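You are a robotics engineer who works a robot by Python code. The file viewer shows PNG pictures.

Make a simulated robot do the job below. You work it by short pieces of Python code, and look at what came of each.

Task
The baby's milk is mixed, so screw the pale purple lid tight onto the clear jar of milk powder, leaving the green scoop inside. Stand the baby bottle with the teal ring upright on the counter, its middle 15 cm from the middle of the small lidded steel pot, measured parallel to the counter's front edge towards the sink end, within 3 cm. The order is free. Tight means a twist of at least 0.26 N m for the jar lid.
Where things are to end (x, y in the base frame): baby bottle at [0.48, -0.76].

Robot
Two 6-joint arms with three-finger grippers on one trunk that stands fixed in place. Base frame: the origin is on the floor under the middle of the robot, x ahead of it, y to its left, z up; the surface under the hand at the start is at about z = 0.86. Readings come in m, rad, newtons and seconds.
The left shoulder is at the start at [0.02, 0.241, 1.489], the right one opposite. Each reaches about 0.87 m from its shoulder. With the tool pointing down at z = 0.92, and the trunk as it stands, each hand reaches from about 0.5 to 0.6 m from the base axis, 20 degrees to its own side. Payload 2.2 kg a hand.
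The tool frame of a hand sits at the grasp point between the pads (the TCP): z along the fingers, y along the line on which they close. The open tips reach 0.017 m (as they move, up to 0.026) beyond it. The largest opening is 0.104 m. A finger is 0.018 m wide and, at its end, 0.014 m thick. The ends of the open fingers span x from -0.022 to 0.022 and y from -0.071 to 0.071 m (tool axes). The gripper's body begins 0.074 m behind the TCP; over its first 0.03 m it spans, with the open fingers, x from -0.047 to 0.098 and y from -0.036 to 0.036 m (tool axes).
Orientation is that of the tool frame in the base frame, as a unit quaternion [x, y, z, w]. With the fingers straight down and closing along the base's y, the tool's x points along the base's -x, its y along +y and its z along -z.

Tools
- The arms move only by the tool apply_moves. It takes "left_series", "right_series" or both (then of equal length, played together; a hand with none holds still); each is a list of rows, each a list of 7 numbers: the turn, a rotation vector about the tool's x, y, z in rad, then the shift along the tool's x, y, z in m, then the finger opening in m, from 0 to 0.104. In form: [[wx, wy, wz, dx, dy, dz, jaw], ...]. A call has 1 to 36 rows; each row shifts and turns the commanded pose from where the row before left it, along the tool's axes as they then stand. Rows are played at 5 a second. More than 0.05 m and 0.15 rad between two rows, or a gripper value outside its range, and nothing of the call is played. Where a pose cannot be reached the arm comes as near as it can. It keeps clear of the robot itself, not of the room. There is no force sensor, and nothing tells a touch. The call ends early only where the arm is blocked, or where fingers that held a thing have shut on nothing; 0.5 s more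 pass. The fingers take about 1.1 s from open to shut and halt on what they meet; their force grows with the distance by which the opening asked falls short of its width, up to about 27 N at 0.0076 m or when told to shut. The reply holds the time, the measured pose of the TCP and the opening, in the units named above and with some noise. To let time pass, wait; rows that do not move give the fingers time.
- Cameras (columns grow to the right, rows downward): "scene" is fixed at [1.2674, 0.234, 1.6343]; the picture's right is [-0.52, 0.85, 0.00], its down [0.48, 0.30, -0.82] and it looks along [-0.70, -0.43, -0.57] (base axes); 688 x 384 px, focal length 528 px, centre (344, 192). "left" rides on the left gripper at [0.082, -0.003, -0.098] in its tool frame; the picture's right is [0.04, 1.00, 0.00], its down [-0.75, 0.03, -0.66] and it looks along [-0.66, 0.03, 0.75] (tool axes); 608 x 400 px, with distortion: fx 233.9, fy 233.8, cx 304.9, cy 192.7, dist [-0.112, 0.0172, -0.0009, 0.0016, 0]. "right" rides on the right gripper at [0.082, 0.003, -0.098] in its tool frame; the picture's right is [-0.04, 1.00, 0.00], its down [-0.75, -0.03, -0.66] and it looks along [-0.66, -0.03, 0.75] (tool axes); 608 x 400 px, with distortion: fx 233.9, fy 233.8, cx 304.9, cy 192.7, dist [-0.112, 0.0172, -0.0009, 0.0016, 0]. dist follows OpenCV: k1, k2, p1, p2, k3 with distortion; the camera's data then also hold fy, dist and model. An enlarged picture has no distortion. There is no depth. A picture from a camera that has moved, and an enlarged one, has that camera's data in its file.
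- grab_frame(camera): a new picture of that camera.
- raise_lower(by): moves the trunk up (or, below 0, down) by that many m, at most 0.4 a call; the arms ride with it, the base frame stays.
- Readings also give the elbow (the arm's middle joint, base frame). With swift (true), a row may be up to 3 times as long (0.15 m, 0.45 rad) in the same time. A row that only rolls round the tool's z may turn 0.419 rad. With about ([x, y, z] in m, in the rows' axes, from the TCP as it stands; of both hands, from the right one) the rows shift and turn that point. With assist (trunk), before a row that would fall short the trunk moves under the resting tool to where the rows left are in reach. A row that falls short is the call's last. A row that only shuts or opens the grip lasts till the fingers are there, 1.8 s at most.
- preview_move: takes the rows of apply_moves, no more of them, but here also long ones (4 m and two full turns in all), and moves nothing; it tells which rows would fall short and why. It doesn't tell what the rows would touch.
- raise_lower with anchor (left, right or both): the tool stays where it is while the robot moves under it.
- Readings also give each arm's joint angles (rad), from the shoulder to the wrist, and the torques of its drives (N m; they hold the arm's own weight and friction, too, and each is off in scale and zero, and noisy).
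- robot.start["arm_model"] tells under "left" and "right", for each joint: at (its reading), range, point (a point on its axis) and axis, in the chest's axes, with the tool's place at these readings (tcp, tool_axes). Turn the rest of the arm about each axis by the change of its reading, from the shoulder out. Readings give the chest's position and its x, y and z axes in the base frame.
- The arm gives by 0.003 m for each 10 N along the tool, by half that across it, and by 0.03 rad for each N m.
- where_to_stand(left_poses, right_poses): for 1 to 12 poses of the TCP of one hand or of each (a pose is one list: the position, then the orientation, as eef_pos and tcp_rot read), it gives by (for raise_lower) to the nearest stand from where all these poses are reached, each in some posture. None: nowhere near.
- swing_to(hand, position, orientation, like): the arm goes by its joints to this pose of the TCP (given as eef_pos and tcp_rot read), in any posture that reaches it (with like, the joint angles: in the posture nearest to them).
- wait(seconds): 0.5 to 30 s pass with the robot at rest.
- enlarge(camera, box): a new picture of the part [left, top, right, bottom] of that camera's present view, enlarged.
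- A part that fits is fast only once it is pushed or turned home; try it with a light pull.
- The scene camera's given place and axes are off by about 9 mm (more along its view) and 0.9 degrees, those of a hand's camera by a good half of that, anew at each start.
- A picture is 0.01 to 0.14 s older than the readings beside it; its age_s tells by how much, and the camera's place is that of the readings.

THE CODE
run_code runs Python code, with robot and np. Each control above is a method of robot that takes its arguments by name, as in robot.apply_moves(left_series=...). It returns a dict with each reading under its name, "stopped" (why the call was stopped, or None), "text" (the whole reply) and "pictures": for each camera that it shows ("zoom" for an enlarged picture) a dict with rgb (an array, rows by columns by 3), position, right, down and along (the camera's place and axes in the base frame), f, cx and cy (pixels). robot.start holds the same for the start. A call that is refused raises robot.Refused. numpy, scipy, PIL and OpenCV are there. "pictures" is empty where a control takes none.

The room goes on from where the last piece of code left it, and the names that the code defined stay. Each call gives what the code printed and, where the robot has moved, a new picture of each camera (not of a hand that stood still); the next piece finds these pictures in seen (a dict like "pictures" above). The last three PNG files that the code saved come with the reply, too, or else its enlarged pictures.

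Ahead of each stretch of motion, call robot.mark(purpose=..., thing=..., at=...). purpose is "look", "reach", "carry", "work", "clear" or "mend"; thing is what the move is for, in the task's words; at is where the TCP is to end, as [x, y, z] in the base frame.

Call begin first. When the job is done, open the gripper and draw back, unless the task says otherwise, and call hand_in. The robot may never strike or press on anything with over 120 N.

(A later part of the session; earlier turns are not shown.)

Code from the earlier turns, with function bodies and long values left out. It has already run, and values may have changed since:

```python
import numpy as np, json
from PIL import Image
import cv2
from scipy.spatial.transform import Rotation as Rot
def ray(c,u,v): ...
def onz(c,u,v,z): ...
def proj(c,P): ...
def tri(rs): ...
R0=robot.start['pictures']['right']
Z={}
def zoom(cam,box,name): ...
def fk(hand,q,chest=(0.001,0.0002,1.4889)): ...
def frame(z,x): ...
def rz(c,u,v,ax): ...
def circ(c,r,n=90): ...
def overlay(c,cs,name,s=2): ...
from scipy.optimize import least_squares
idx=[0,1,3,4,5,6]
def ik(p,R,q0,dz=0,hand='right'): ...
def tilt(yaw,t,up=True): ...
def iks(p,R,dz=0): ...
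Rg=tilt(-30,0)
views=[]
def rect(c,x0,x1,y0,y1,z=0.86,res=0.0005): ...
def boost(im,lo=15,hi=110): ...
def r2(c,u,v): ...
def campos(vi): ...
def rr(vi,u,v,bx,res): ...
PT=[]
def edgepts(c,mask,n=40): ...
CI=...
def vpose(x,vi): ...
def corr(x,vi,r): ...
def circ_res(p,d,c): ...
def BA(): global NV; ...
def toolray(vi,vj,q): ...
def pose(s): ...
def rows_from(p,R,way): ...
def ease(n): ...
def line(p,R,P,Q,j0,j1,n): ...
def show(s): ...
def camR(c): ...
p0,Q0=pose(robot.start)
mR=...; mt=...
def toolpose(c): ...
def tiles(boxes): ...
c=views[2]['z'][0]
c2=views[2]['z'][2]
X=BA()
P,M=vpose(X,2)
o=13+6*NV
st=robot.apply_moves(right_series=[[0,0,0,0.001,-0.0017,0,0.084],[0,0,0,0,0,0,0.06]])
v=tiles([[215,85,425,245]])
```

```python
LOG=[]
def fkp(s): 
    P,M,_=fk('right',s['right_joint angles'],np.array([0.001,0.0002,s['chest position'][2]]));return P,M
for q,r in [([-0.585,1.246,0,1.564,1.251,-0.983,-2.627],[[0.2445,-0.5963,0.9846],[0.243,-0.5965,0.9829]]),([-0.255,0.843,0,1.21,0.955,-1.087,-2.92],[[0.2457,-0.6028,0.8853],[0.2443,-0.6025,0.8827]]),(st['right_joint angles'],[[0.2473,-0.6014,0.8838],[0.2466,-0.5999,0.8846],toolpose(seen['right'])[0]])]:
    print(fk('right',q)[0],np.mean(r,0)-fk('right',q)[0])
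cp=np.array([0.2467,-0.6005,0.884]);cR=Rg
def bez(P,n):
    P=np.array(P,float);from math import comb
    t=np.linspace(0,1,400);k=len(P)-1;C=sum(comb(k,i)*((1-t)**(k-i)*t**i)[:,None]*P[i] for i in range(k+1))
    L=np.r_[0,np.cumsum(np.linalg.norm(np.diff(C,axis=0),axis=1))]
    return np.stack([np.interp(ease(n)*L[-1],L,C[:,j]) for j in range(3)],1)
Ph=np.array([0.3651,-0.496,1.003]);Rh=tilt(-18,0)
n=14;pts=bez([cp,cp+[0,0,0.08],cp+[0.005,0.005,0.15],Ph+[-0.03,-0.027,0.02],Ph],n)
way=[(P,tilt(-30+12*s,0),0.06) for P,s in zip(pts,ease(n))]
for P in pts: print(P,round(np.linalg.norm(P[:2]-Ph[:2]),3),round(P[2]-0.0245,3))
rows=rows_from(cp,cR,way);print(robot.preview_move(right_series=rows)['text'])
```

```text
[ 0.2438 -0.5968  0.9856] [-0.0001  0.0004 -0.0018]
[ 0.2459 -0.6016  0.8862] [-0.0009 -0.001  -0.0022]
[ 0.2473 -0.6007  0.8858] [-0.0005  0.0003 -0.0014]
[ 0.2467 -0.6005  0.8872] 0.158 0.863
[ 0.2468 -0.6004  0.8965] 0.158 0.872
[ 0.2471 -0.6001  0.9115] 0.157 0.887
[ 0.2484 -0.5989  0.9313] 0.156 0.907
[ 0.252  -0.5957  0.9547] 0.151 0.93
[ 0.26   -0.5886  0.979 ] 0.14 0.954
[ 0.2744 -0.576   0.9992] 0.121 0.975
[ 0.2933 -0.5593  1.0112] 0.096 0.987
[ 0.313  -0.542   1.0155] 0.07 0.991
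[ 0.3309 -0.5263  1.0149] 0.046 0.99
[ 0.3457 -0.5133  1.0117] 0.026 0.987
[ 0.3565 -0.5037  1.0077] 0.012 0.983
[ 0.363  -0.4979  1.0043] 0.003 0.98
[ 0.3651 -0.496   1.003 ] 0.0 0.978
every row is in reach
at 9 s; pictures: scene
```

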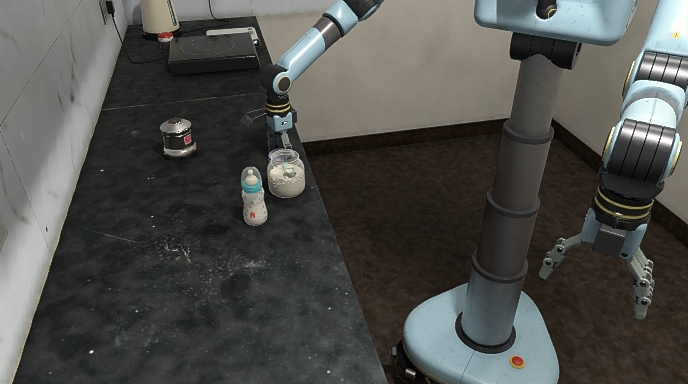

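```python
OFF=np.array([-0.0005,0,-0.0018])
def show(s):
    LOG.append(s);p,R=pose(s);M=R.as_matrix()
    print('t',s['t'],'stop',s['stopped'],'p',p,'fk',fkp(s)[0]+OFF,'yaw',round(np.degrees(np.arctan2(M[1,0],M[0,0])),1),'z',M[:,2],'w',s['right_gripper_width'],'\n  q',s['right_joint angles'],'tau',s['right_joint torques'],'chest',s['chest position'][2])
robot.mark(purpose='carry',thing='pale purple lid',at=[0.365,-0.496,0.978])
st=robot.apply_moves(right_series=rows);show(st);cp,cR=Ph,Rh
```

```text
t 12.0 stop None p [ 0.3658 -0.4967  1.0045] fk [ 0.3647 -0.4954  1.0031] yaw -18.1 z [-0.0003 -0.002  -1.    ] w 0.0728 
  q [-0.009, 0.757, 0.0, 1.581, 0.756, -1.571, -2.82] tau [9.85, 14.83, 0.13, 5.4, -0.2, -0.1, -0.11] chest 1.4889
at 12 s; pictures: scene, right
```

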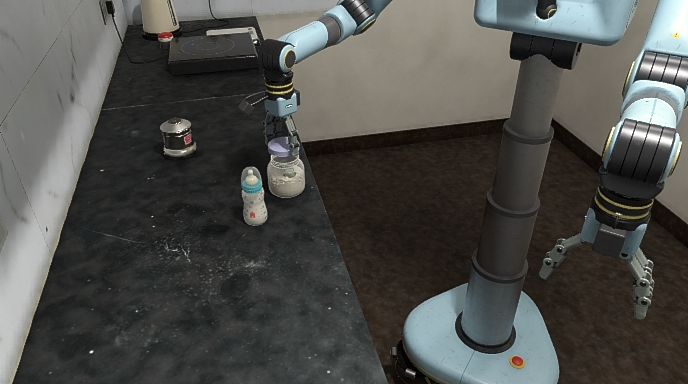

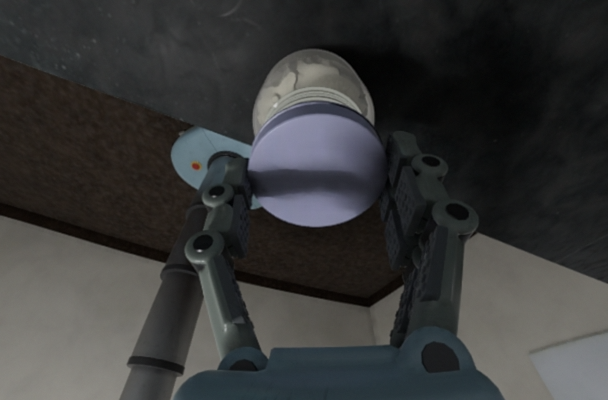

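```python
def save2(z,name,hi=255): Image.fromarray(cv2.resize(boost(z['rgb'],0,hi),None,fx=2,fy=2,interpolation=cv2.INTER_CUBIC)).save(name)
v=tiles([[215,85,425,245],[230,30,410,170]]);print(v['p'])
save2(v['z'][0],'a0.png',190);save2(v['z'][1],'a1.png',190)
save2(zoom('scene',[255,125,320,205],'sh'),'a2.png')
```

```text
[ 0.364  -0.4969  1.0031]
sh (384, 688, 3) {'position': array([1.2674, 0.234 , 1.6343]), 'right': array([-0.5223,  0.8528,  0.    ]), 'down': array([ 0.4824,  0.2955, -0.8246]), 'along': array([-0.7032, -0.4307, -0.5657]), 'f': 2532.1, 'cx': 615.2, 'cy': 321.6, 'age_s': 0.054}
at 13 s; pictures: a0.png, a1.png, a2.png
```

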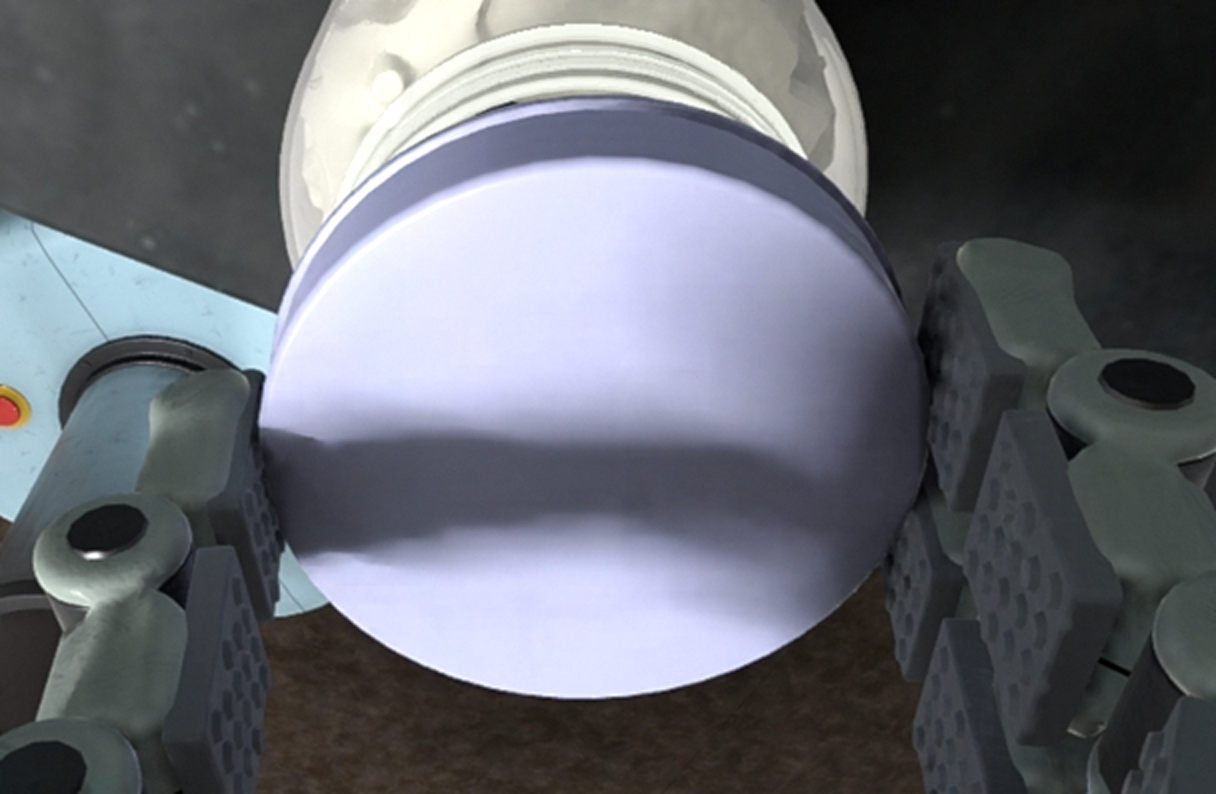

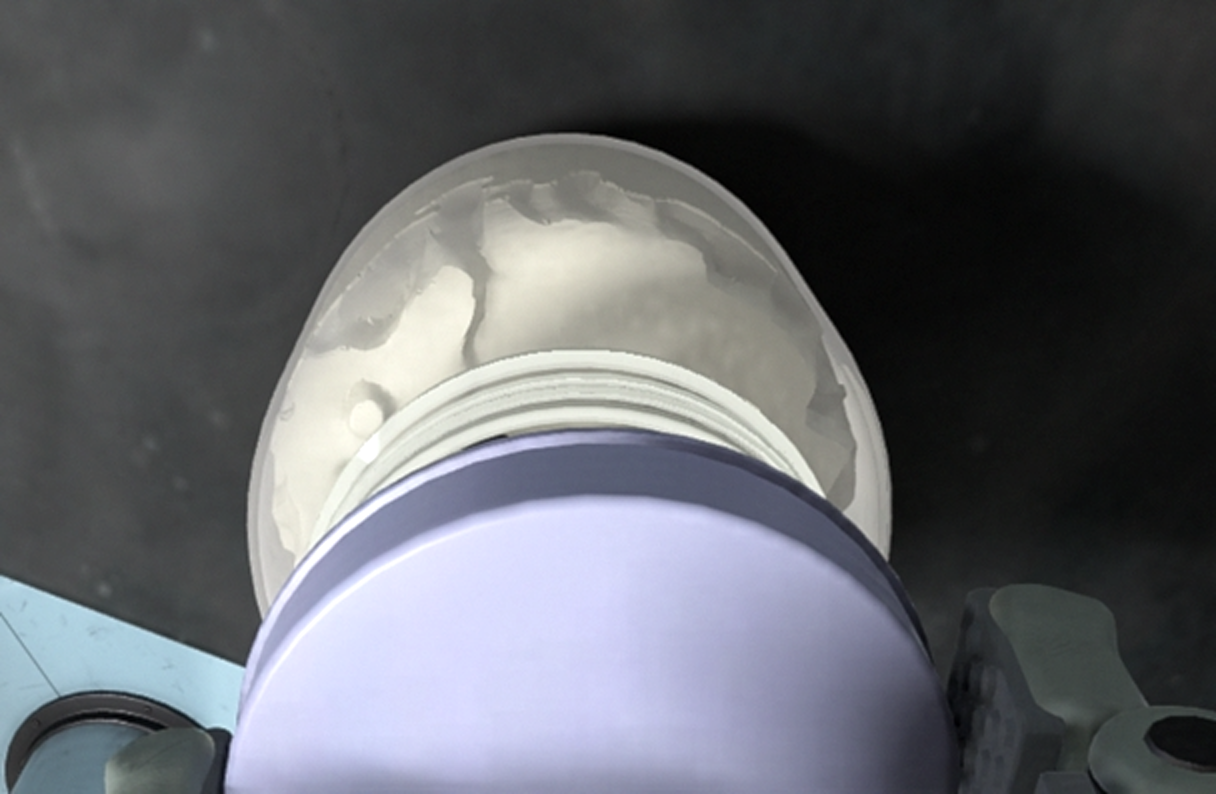

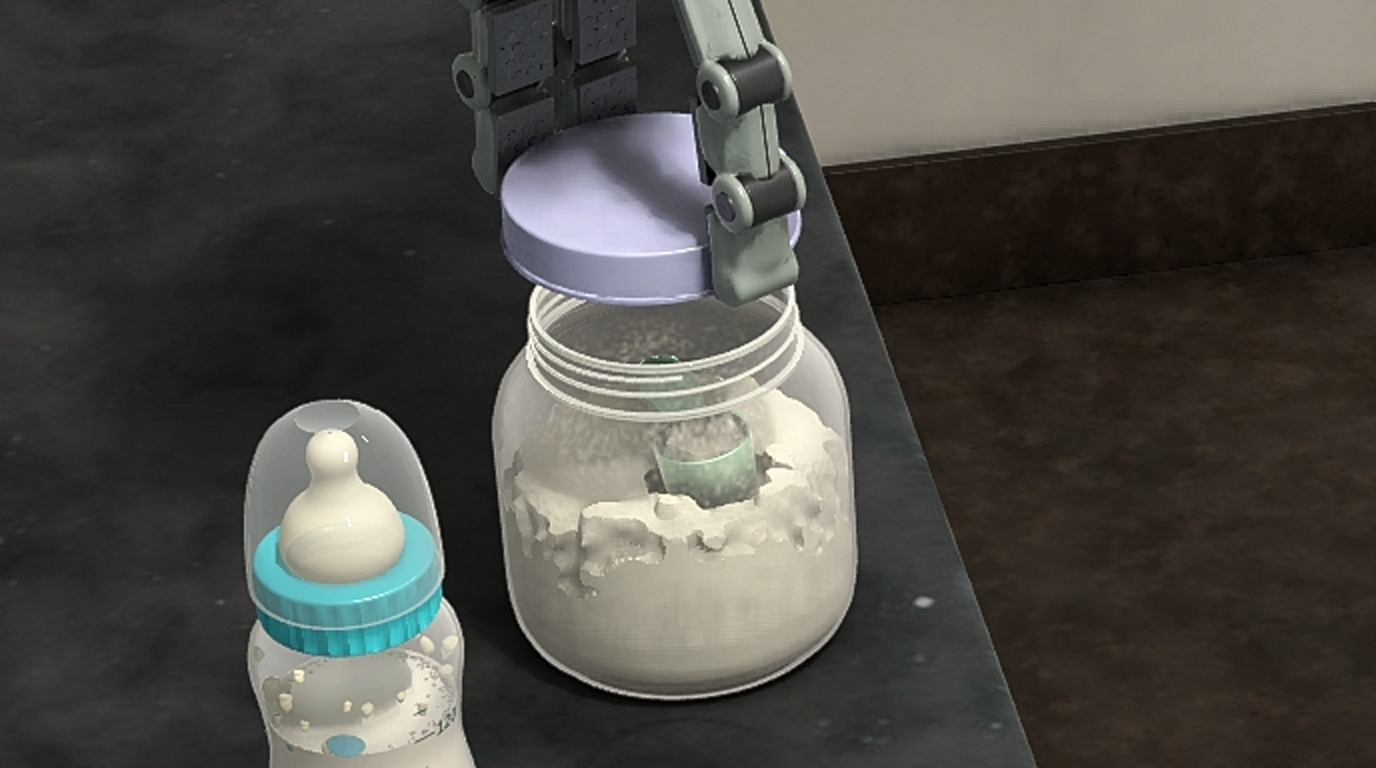

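```python
vi=len(views)-1;a0,a1=views[vi]['z'];sh=Z['sh']
def fitc(obs,c0,fixr=None):
    rs=[corr(X,v_,q) for v_,q in obs]
    s=least_squares(lambda c:[circ_res(p,d,c)/0.0003 for p,d in rs]+([(c[3]-fixr)/0.0002] if fixr else []),c0,x_scale=0.001)
    return s.x,np.sqrt(np.mean(s.fun**2))*0.0003
lt=[(vi,r2(a0,*p)) for p in [(600,157),(720,173),(830,232),(905,320),(929,420),(890,550),(770,655),(590,698),(420,665),(300,570),(260,420),(330,275),(460,185)]]
ls=[('s',r2(sh,*p)) for p in [(502,190),(540,142),(640,113),(530,228),(580,249),(640,253),(700,245)]]
print('lid top',fitc(lt+ls,[.365,-.496,.992,.0375]),fitc(lt,[.365,-.496,.992,.0375],0.0375))
lb=[(vi,r2(a0,*p)) for p in [(600,97),(480,114),(380,170),(305,260),(720,111),(820,172),(885,260)]]+[('s',r2(sh,*p)) for p in [(503,245),(540,284),(600,302),(660,304),(700,298)]]
print('lid bot',fitc(lb,[.365,-.496,.98,.039]))
nb=[(vi,r2(a1,*p)) for p in [(570,350),(480,367),(400,410),(340,480),(660,359),(740,394),(805,460)]]+[('s',r2(sh,*p)) for p in [(527,355),(560,397),(620,418),(680,420),(740,405),(790,372),(803,335)]]
print('neck bead',fitc(nb,[.365,-.496,.945,.036]))
mo=[(vi,r2(a1,*p)) for p in [(570,416),(480,429),(660,420)]]+[('s',r2(sh,*p)) for p in [(533,315),(570,354),(660,371),(740,355),(792,302)]]
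print('mouth',fitc(mo,[.365,-.496,.958,.0333],0.0333))
print(views[vi]['p'])
```

```text
lid top (array([ 0.3642, -0.497 ,  0.9938,  0.0376]), np.float64(0.00036234189291537165)) (array([ 0.364 , -0.4968,  0.9939,  0.0375]), np.float64(0.00014364326235347623))
lid bot (array([ 0.3647, -0.4976,  0.9791,  0.0378]), np.float64(0.0004143524696698412))
neck bead (array([ 0.3636, -0.497 ,  0.9433,  0.0356]), np.float64(0.00041460760017624426))
mouth (array([ 0.3621, -0.4981,  0.9554,  0.0334]), np.float64(0.00044912964128107467))
[ 0.364  -0.4969  1.0031]
at 13 s; pictures: none, as the robot has not moved
```

```python
def jac(q):
    q=np.array(q,float);P,M,_=fk('right',q);J=[]
    for i in idx:
        d=q.copy();d[i]+=1e-5;P2,M2,_=fk('right',d);J.append(np.r_[(P2-P)/1e-5,Rot.from_matrix(M2@M.T).as_rotvec()/1e-5])
    return np.array(J).T
print(jac(st['right_joint angles']))
Pd=np.array([0.3646,-0.4962,0.972]);Rd=tilt(-18,0)
rows=rows_from(cp,cR,line(cp,cR,Pd,Rd,0.06,0.06,7))
st=robot.apply_moves(right_series=rows);show(st);cp,cR=Pd,Rd
def look():
    v=tiles([[215,85,425,245],[200,30,440,200]]);print('cam tcp',v['p'])
    save2(v['z'][0],'a0.png',190)
    v['sc']=robot.enlarge(camera='scene',box=[255,125,320,205])['pictures']['zoom'];save2(v['sc'],'a2.png');return v
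v=look()
```

```text
[[ 0.4844  0.0022  0.1835 -0.0015  0.2122  0.0001]
 [ 0.     -0.4813  0.2188  0.2122  0.0015  0.    ]
 [ 0.3448  0.2546  0.23   -0.0002 -0.0003 -0.    ]
 [-0.     -1.      0.0058  1.      0.007  -0.0014]
 [-1.      0.0001 -0.7268  0.007  -1.     -0.0012]
 [ 0.0001  0.0086  0.6868 -0.0012  0.0012 -1.    ]]
t 14.4 stop None p [ 0.3639 -0.4948  0.9753] fk [ 0.3645 -0.4953  0.9736] yaw -17.9 z [-0.0003 -0.002  -1.    ] w 0.0728 
  q [0.0, 0.7, 0.0, 1.504, 0.7, -1.52, -2.871] tau [9.1, 12.63, 0.1, 4.83, -0.23, 0.09, -0.12] chest 1.489
cam tcp [ 0.3633 -0.4953  0.973 ]
at 15 s; pictures: scene, right, a0.png, a2.png
```

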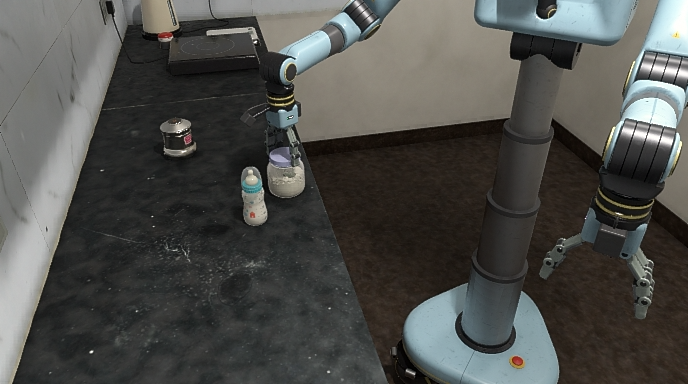

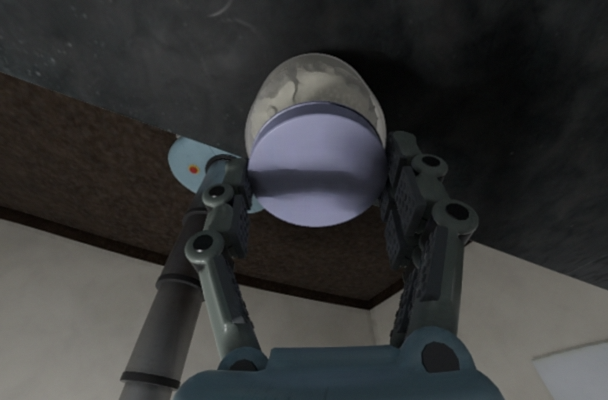

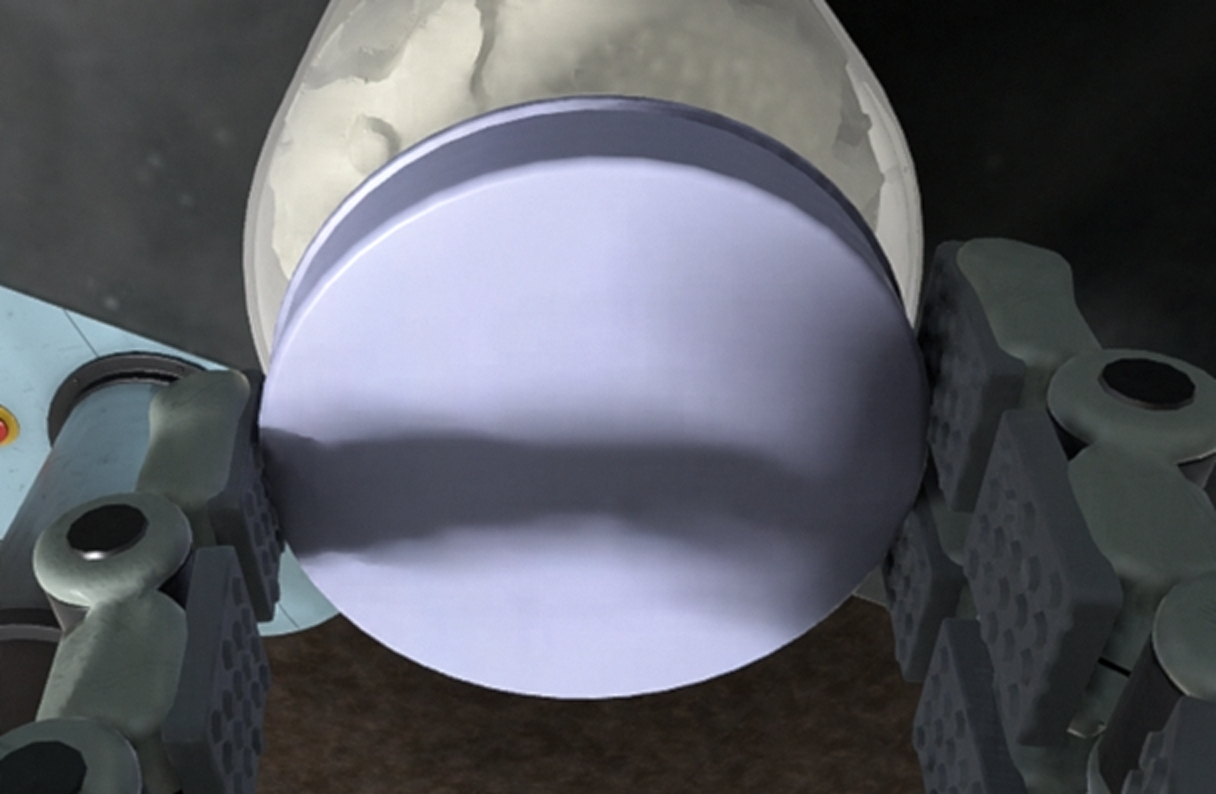

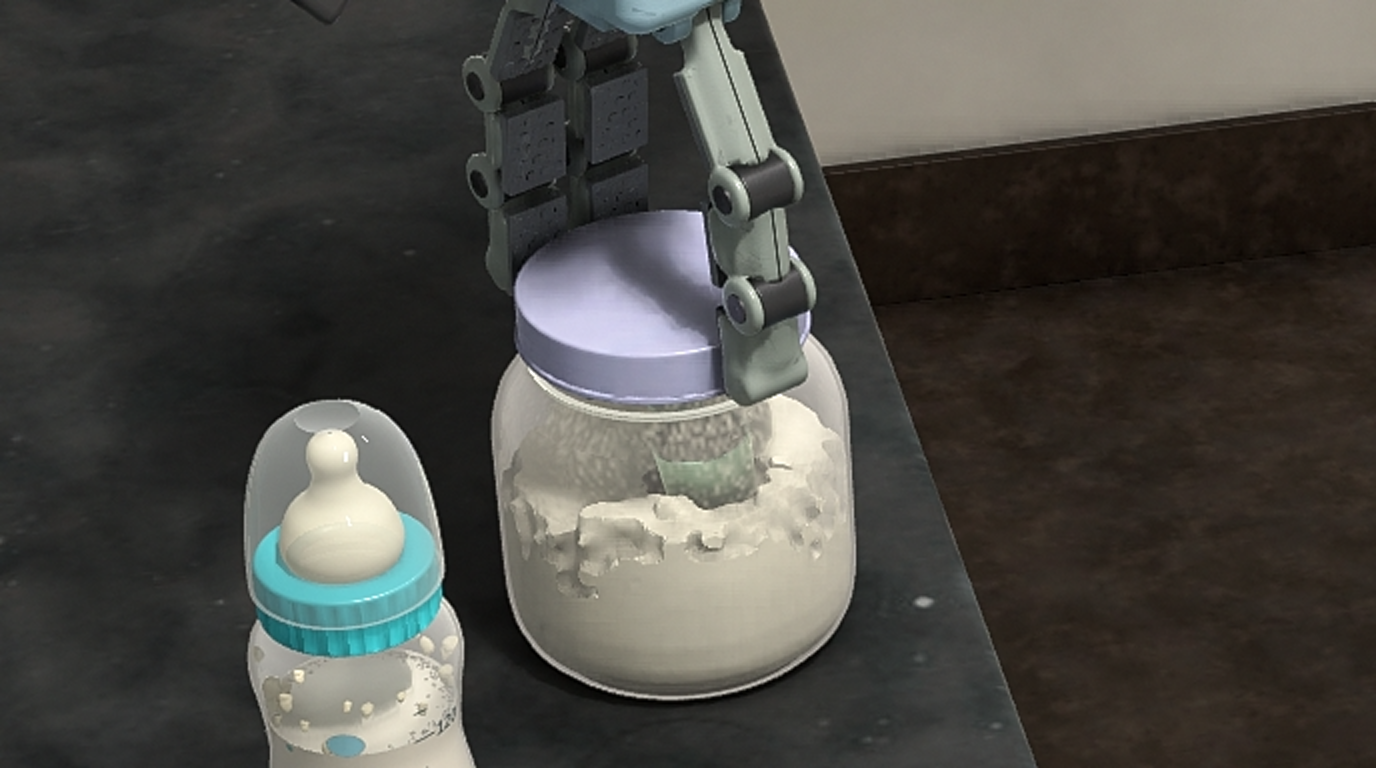

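```python
robot.mark(purpose='work',thing='pale purple lid',at=[0.3646,-0.496,0.969])
def screw(ang,dz,n,jaw=0.06):
    global cp,cR,st
    st=robot.apply_moves(right_series=[[0,0,ang/n,0,0,dz/n,jaw]]*n);show(st)
    cp=cp+[0,0,-dz];cR=cR*Rot.from_rotvec([0,0,ang]);print('cmd',cp)
screw(3.1,0.004,21)
v=look()
```

```text
t 19.8 stop None p [ 0.3646 -0.4969  0.9729] fk [ 0.3652 -0.4967  0.9722] yaw 164.5 z [ 0.0012 -0.0062 -1.    ] w 0.0728 
  q [0.003, 0.696, 0.0, 1.497, 0.691, -1.517, 0.223] tau [6.66, 9.07, 0.13, 3.84, 0.75, -0.02, -0.1] chest 1.4892
cmd [ 0.3646 -0.4962  0.968 ]
cam tcp [ 0.3643 -0.4967  0.9718]
at 20 s; pictures: scene, right, a0.png, a2.png
```

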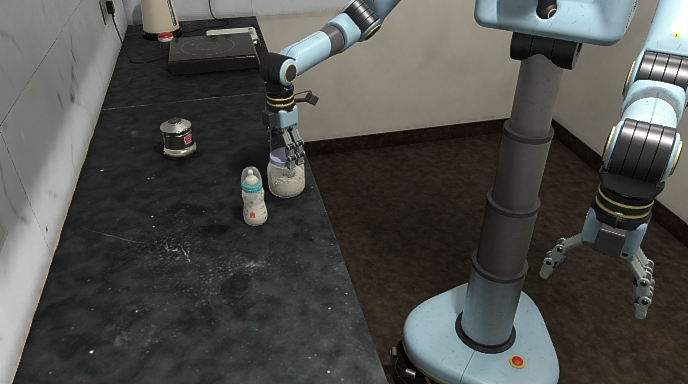

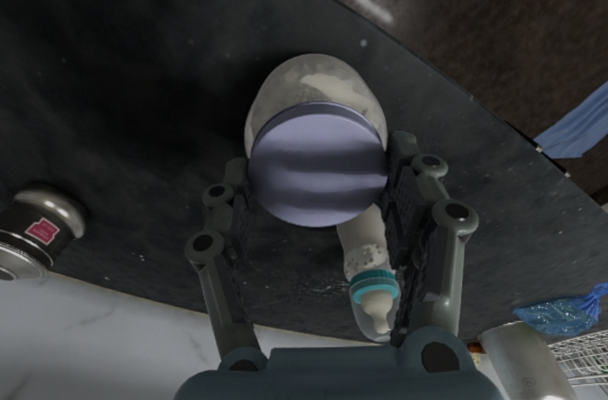

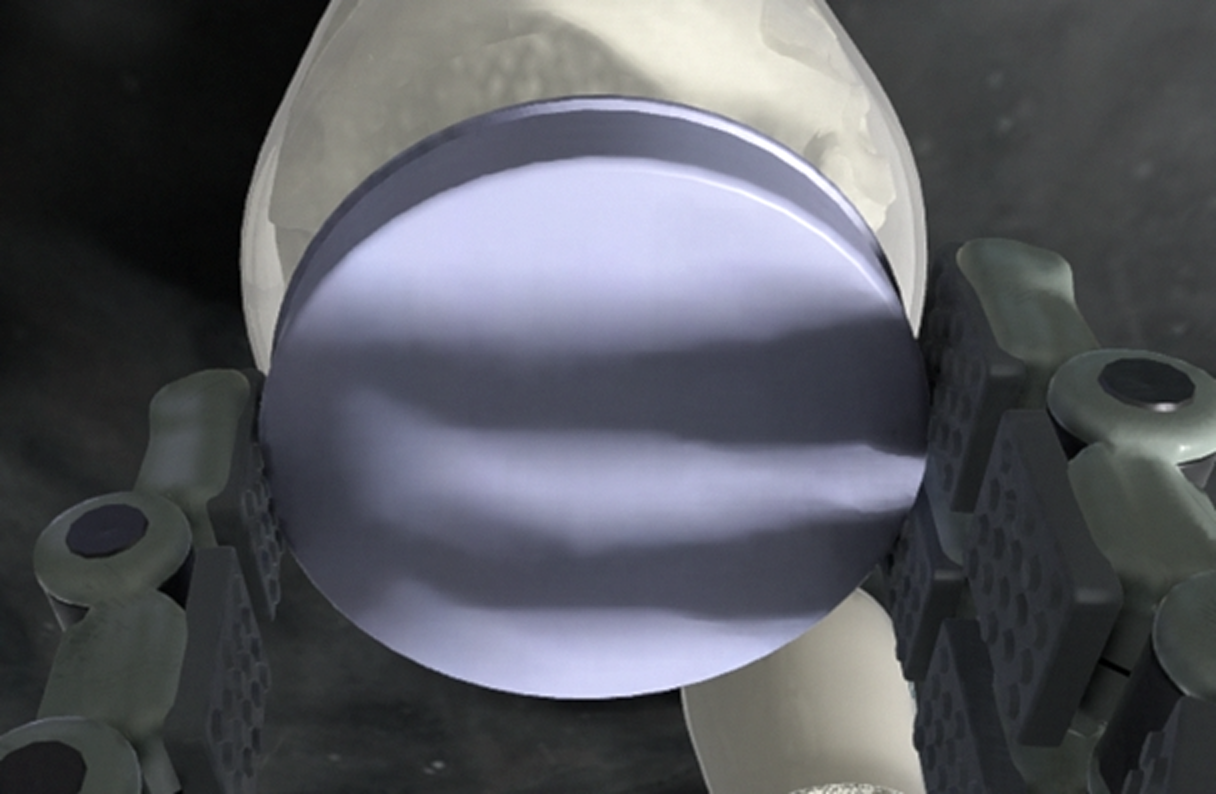

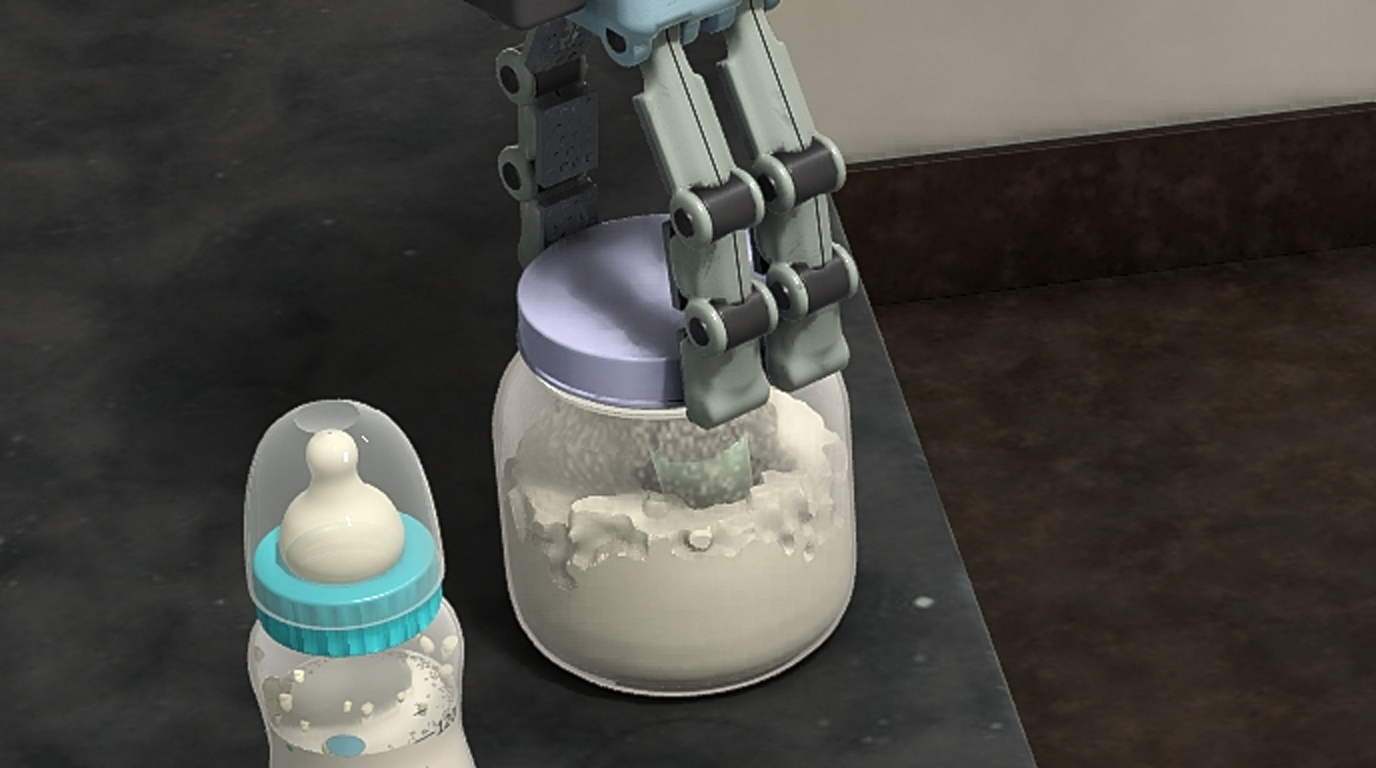

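```python
def unwrap(c,ax=(0.3649,-0.4937),r=0.046):
    a=np.radians(np.arange(-15,95,0.25));z=np.arange(0.915,0.880,-0.00025)
    A,Zz=np.meshgrid(a,z);P=np.stack([ax[0]+r*np.cos(A),ax[1]+r*np.sin(A),Zz],-1).reshape(-1,3)
    uv=proj(c,P).astype('f4');g=cv2.cvtColor(c['rgb'],cv2.COLOR_RGB2GRAY).astype('f4')
    u=cv2.remap(g,uv[:,0].reshape(A.shape),uv[:,1].reshape(A.shape),cv2.INTER_LINEAR)
    return u-cv2.GaussianBlur(u,(0,0),10)
U0=unwrap(Z['sh'])
def jarturn(c=None):
    if c is None: c=robot.enlarge(camera='scene',box=[255,125,320,205])['pictures']['zoom']
    m=cv2.matchTemplate(unwrap(c),U0[25:-8,200:380],cv2.TM_CCOEFF_NORMED);_,q,_,l=cv2.minMaxLoc(m)
    return (200-l[0])*0.25,round(q,2)
print(jarturn(views[-2]['sc']),jarturn(views[-1]['sc']))
screw(1.2,0.005,8);tot=4.3;j0=jarturn();print(tot,j0)
v=look()
```

```text
(0.25, 0.86) (4.5, 0.81)
t 22.3 stop None p [ 0.3645 -0.4981  0.9724] fk [ 0.3648 -0.4972  0.9703] yaw 96.0 z [ 0.0001 -0.0028 -1.    ] w 0.0728 
  q [0.002, 0.696, 0.0, 1.491, 0.695, -1.51, 1.415] tau [4.09, 6.71, 0.35, 2.74, 0.58, 0.53, -0.05] chest 1.4891
cmd [ 0.3646 -0.4962  0.963 ]
4.3 (5.25, 0.84)
cam tcp [ 0.3639 -0.4973  0.9713]
at 24 s; pictures: scene, right, a0.png, a2.png
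```

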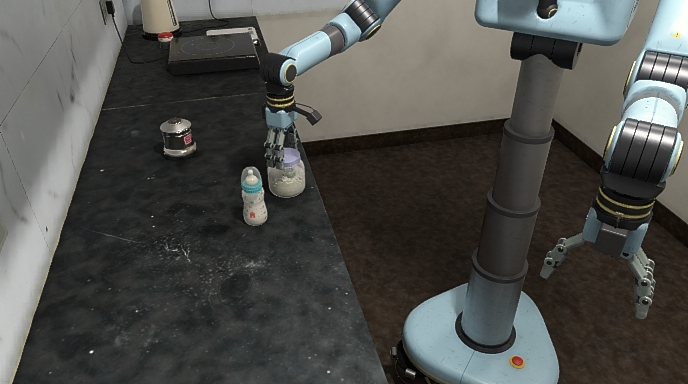

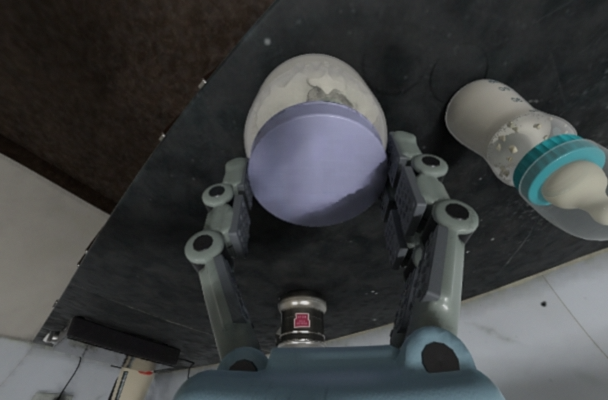

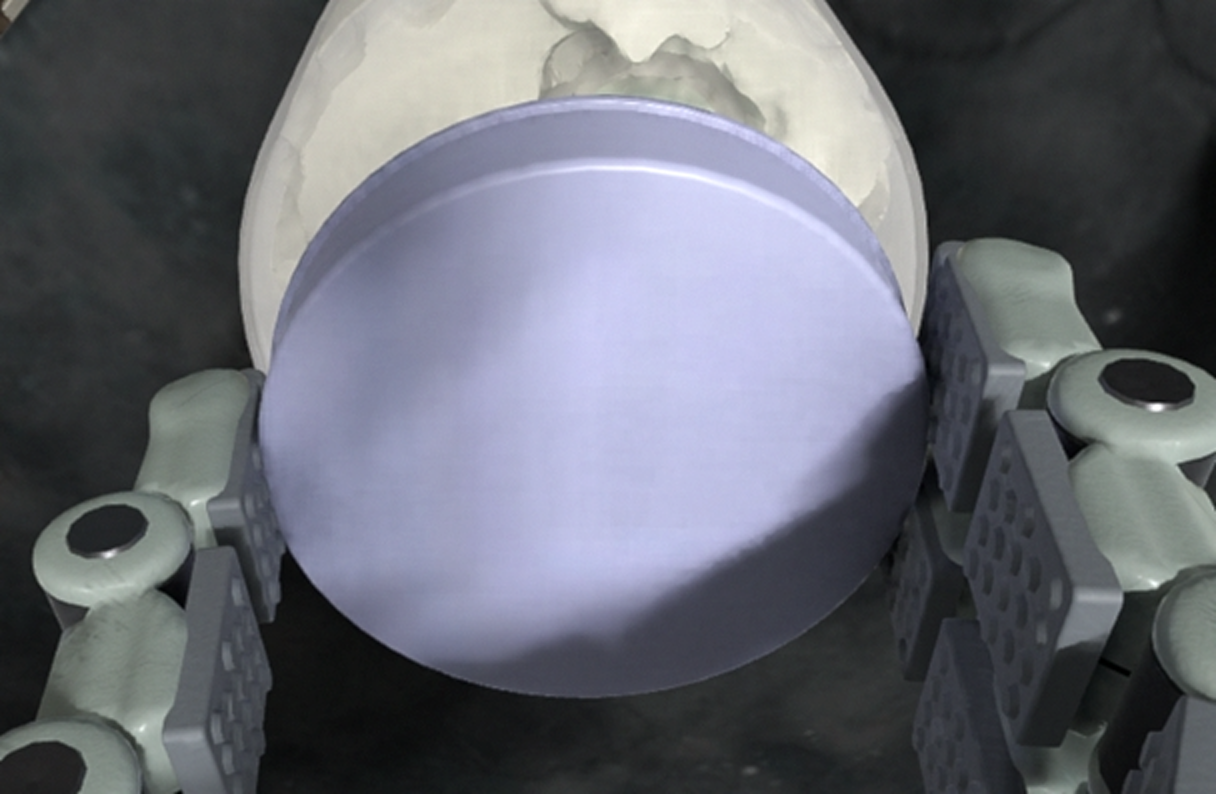

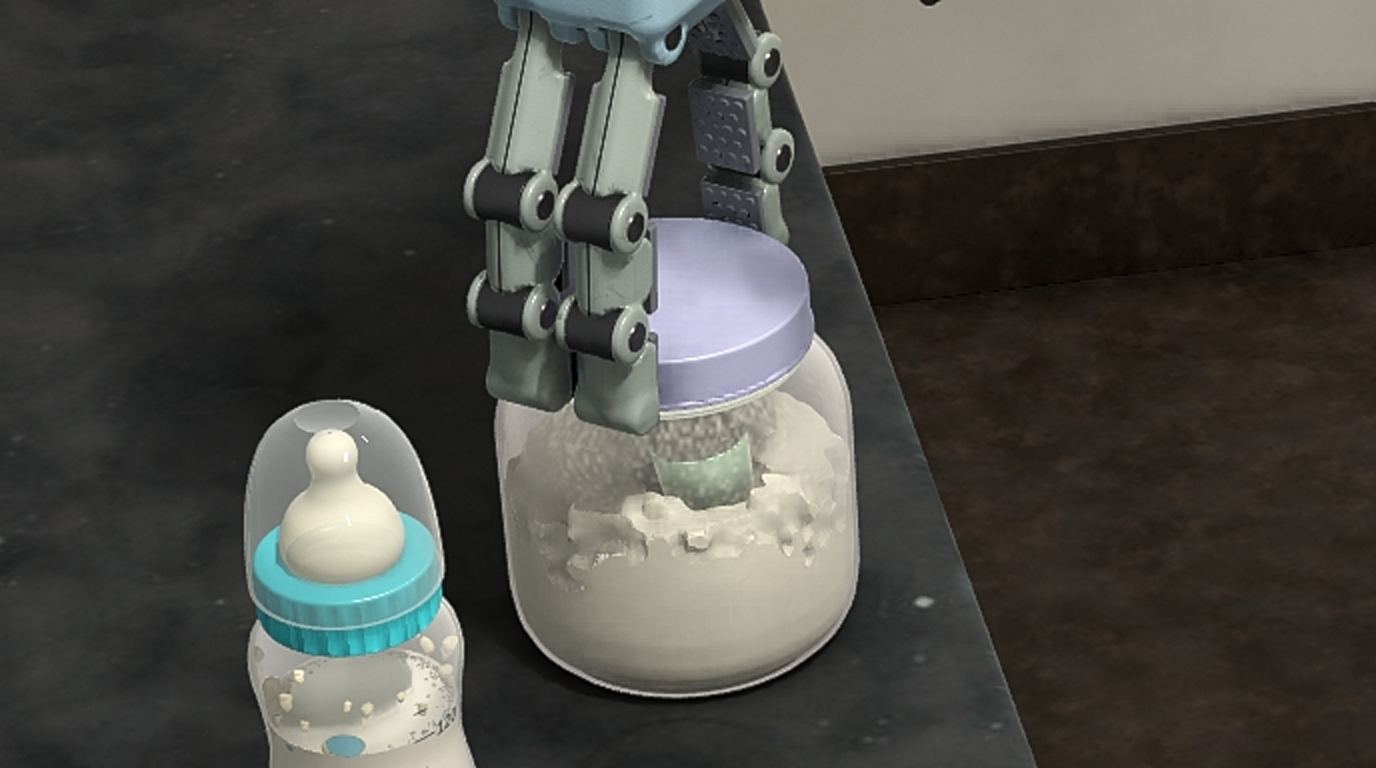

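```python
for i in range(6):
    screw(0.25,0.0015 if i==0 else 0.0002,2);tot+=0.25;j=jarturn();print(round(tot,2),j)
    if st['right_joint torques'][6]>0.15 or j[0]-j0[0]>3 or st['stopped'] or st['right_joint angles'][6]>2.74: break
v=look()
```

```text
t 24.4 stop None p [ 0.3631 -0.4958  0.9732] fk [ 0.365  -0.4975  0.9704] yaw 82.0 z [-0.0006 -0.0085 -1.    ] w 0.0728 
  q [0.003, 0.695, 0.0, 1.491, 0.691, -1.511, 1.66] tau [4.16, 6.83, 0.16, 2.0, 0.53, 0.58, 0.14] chest 1.4891
cmd [ 0.3646 -0.4962  0.9615]
4.55 (6.0, 0.8)
t 25.6 stop None p [ 0.3659 -0.4951  0.9719] fk [ 0.3664 -0.4957  0.9699] yaw 67.8 z [-0.0011 -0.0056 -1.    ] w 0.0728 
  q [0.009, 0.689, 0.0, 1.487, 0.688, -1.515, 1.904] tau [2.81, 8.55, 0.18, 1.36, -0.06, 0.45, 0.23] chest 1.489
cmd [ 0.3646 -0.4962  0.9613]
4.8 (14.0, 0.69)
cam tcp [ 0.3655 -0.4958  0.9705]
at 27 s; pictures: scene, right, a0.png, a2.png
```

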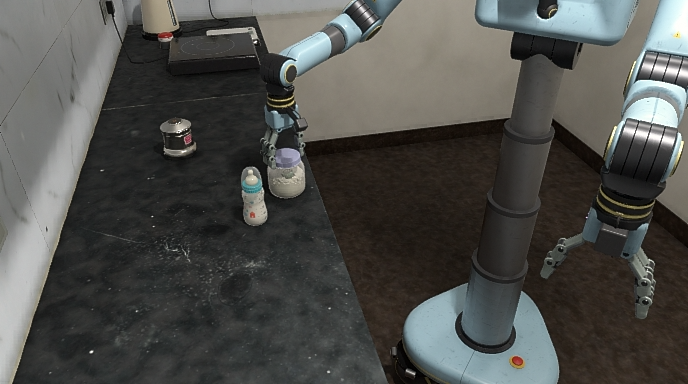

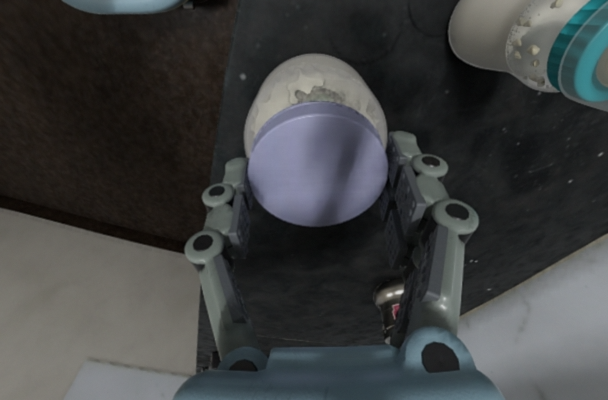

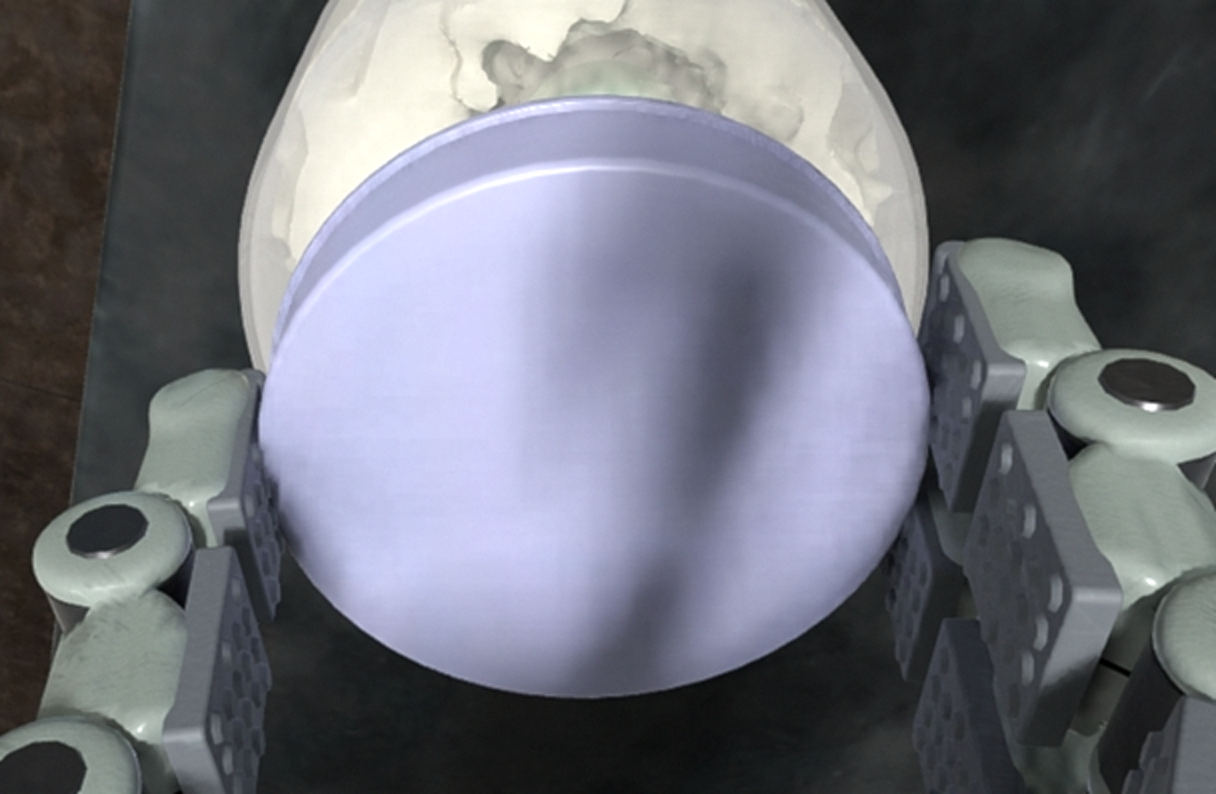

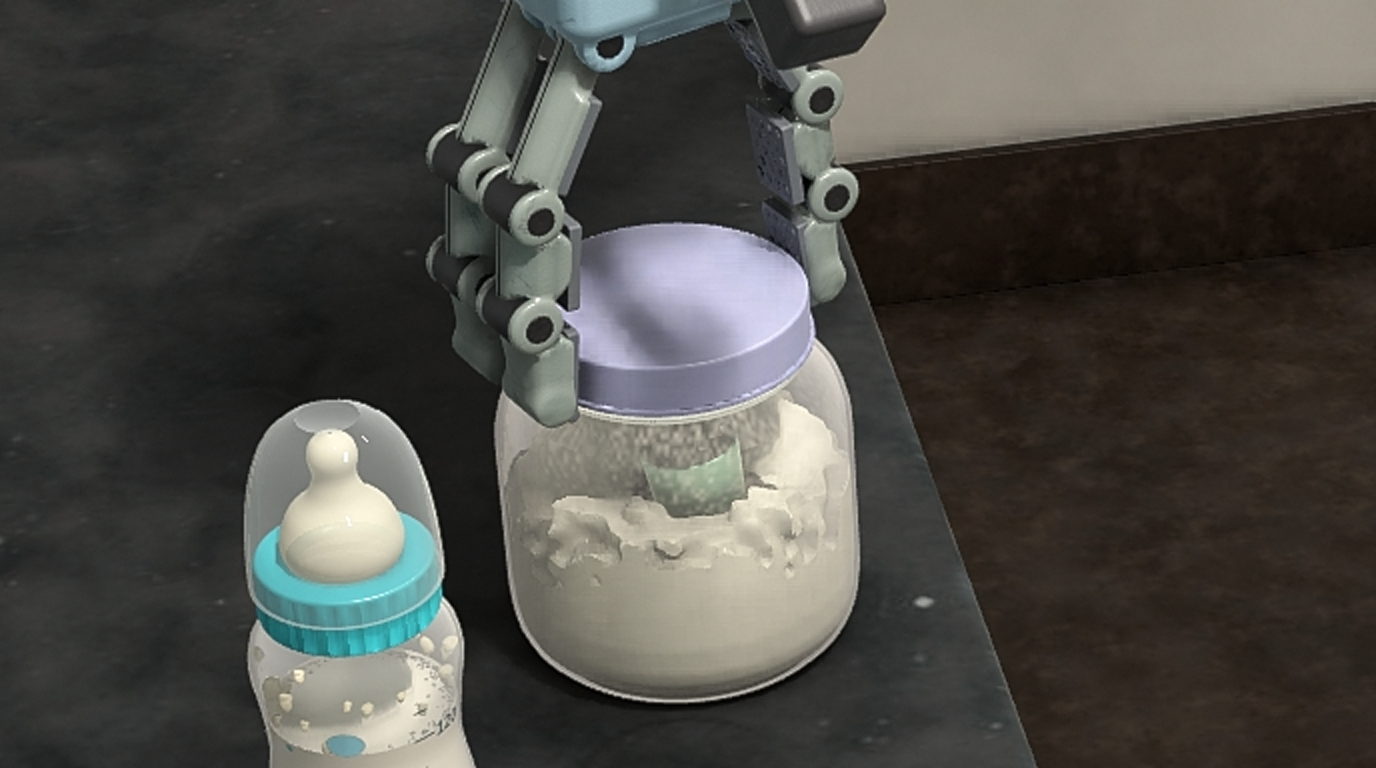

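```python
st=robot.apply_moves(right_series=[[0,0,0,0,0,0.0022,0.06],[0,0,0.01,0,0,0.0022,0.06],[0,0,0.05,0,0,0,0.06],[0,0,0.05,0,0,0,0.06],[0,0,0.04,0,0,0,0.06]]);show(st)
cp=cp+[0,0,-0.0044];cR=cR*Rot.from_rotvec([0,0,0.15]);tot+=0.15
print(tot,jarturn());v=look()
```

```text
t 28.1 stop None p [ 0.3658 -0.4946  0.9702] fk [ 0.3679 -0.4958  0.9697] yaw 59.6 z [ 0.0129 -0.0064 -0.9999] w 0.0738 
  q [0.002, 0.691, 0.0, 1.492, 0.689, -1.496, 2.053] tau [-0.85, 6.31, 0.34, -1.55, -0.06, 0.15, 0.29] chest 1.4895
4.95 (17.25, 0.69)
cam tcp [ 0.3661 -0.4949  0.9699]
at 30 s; pictures: scene, right, a0.png, a2.png
```

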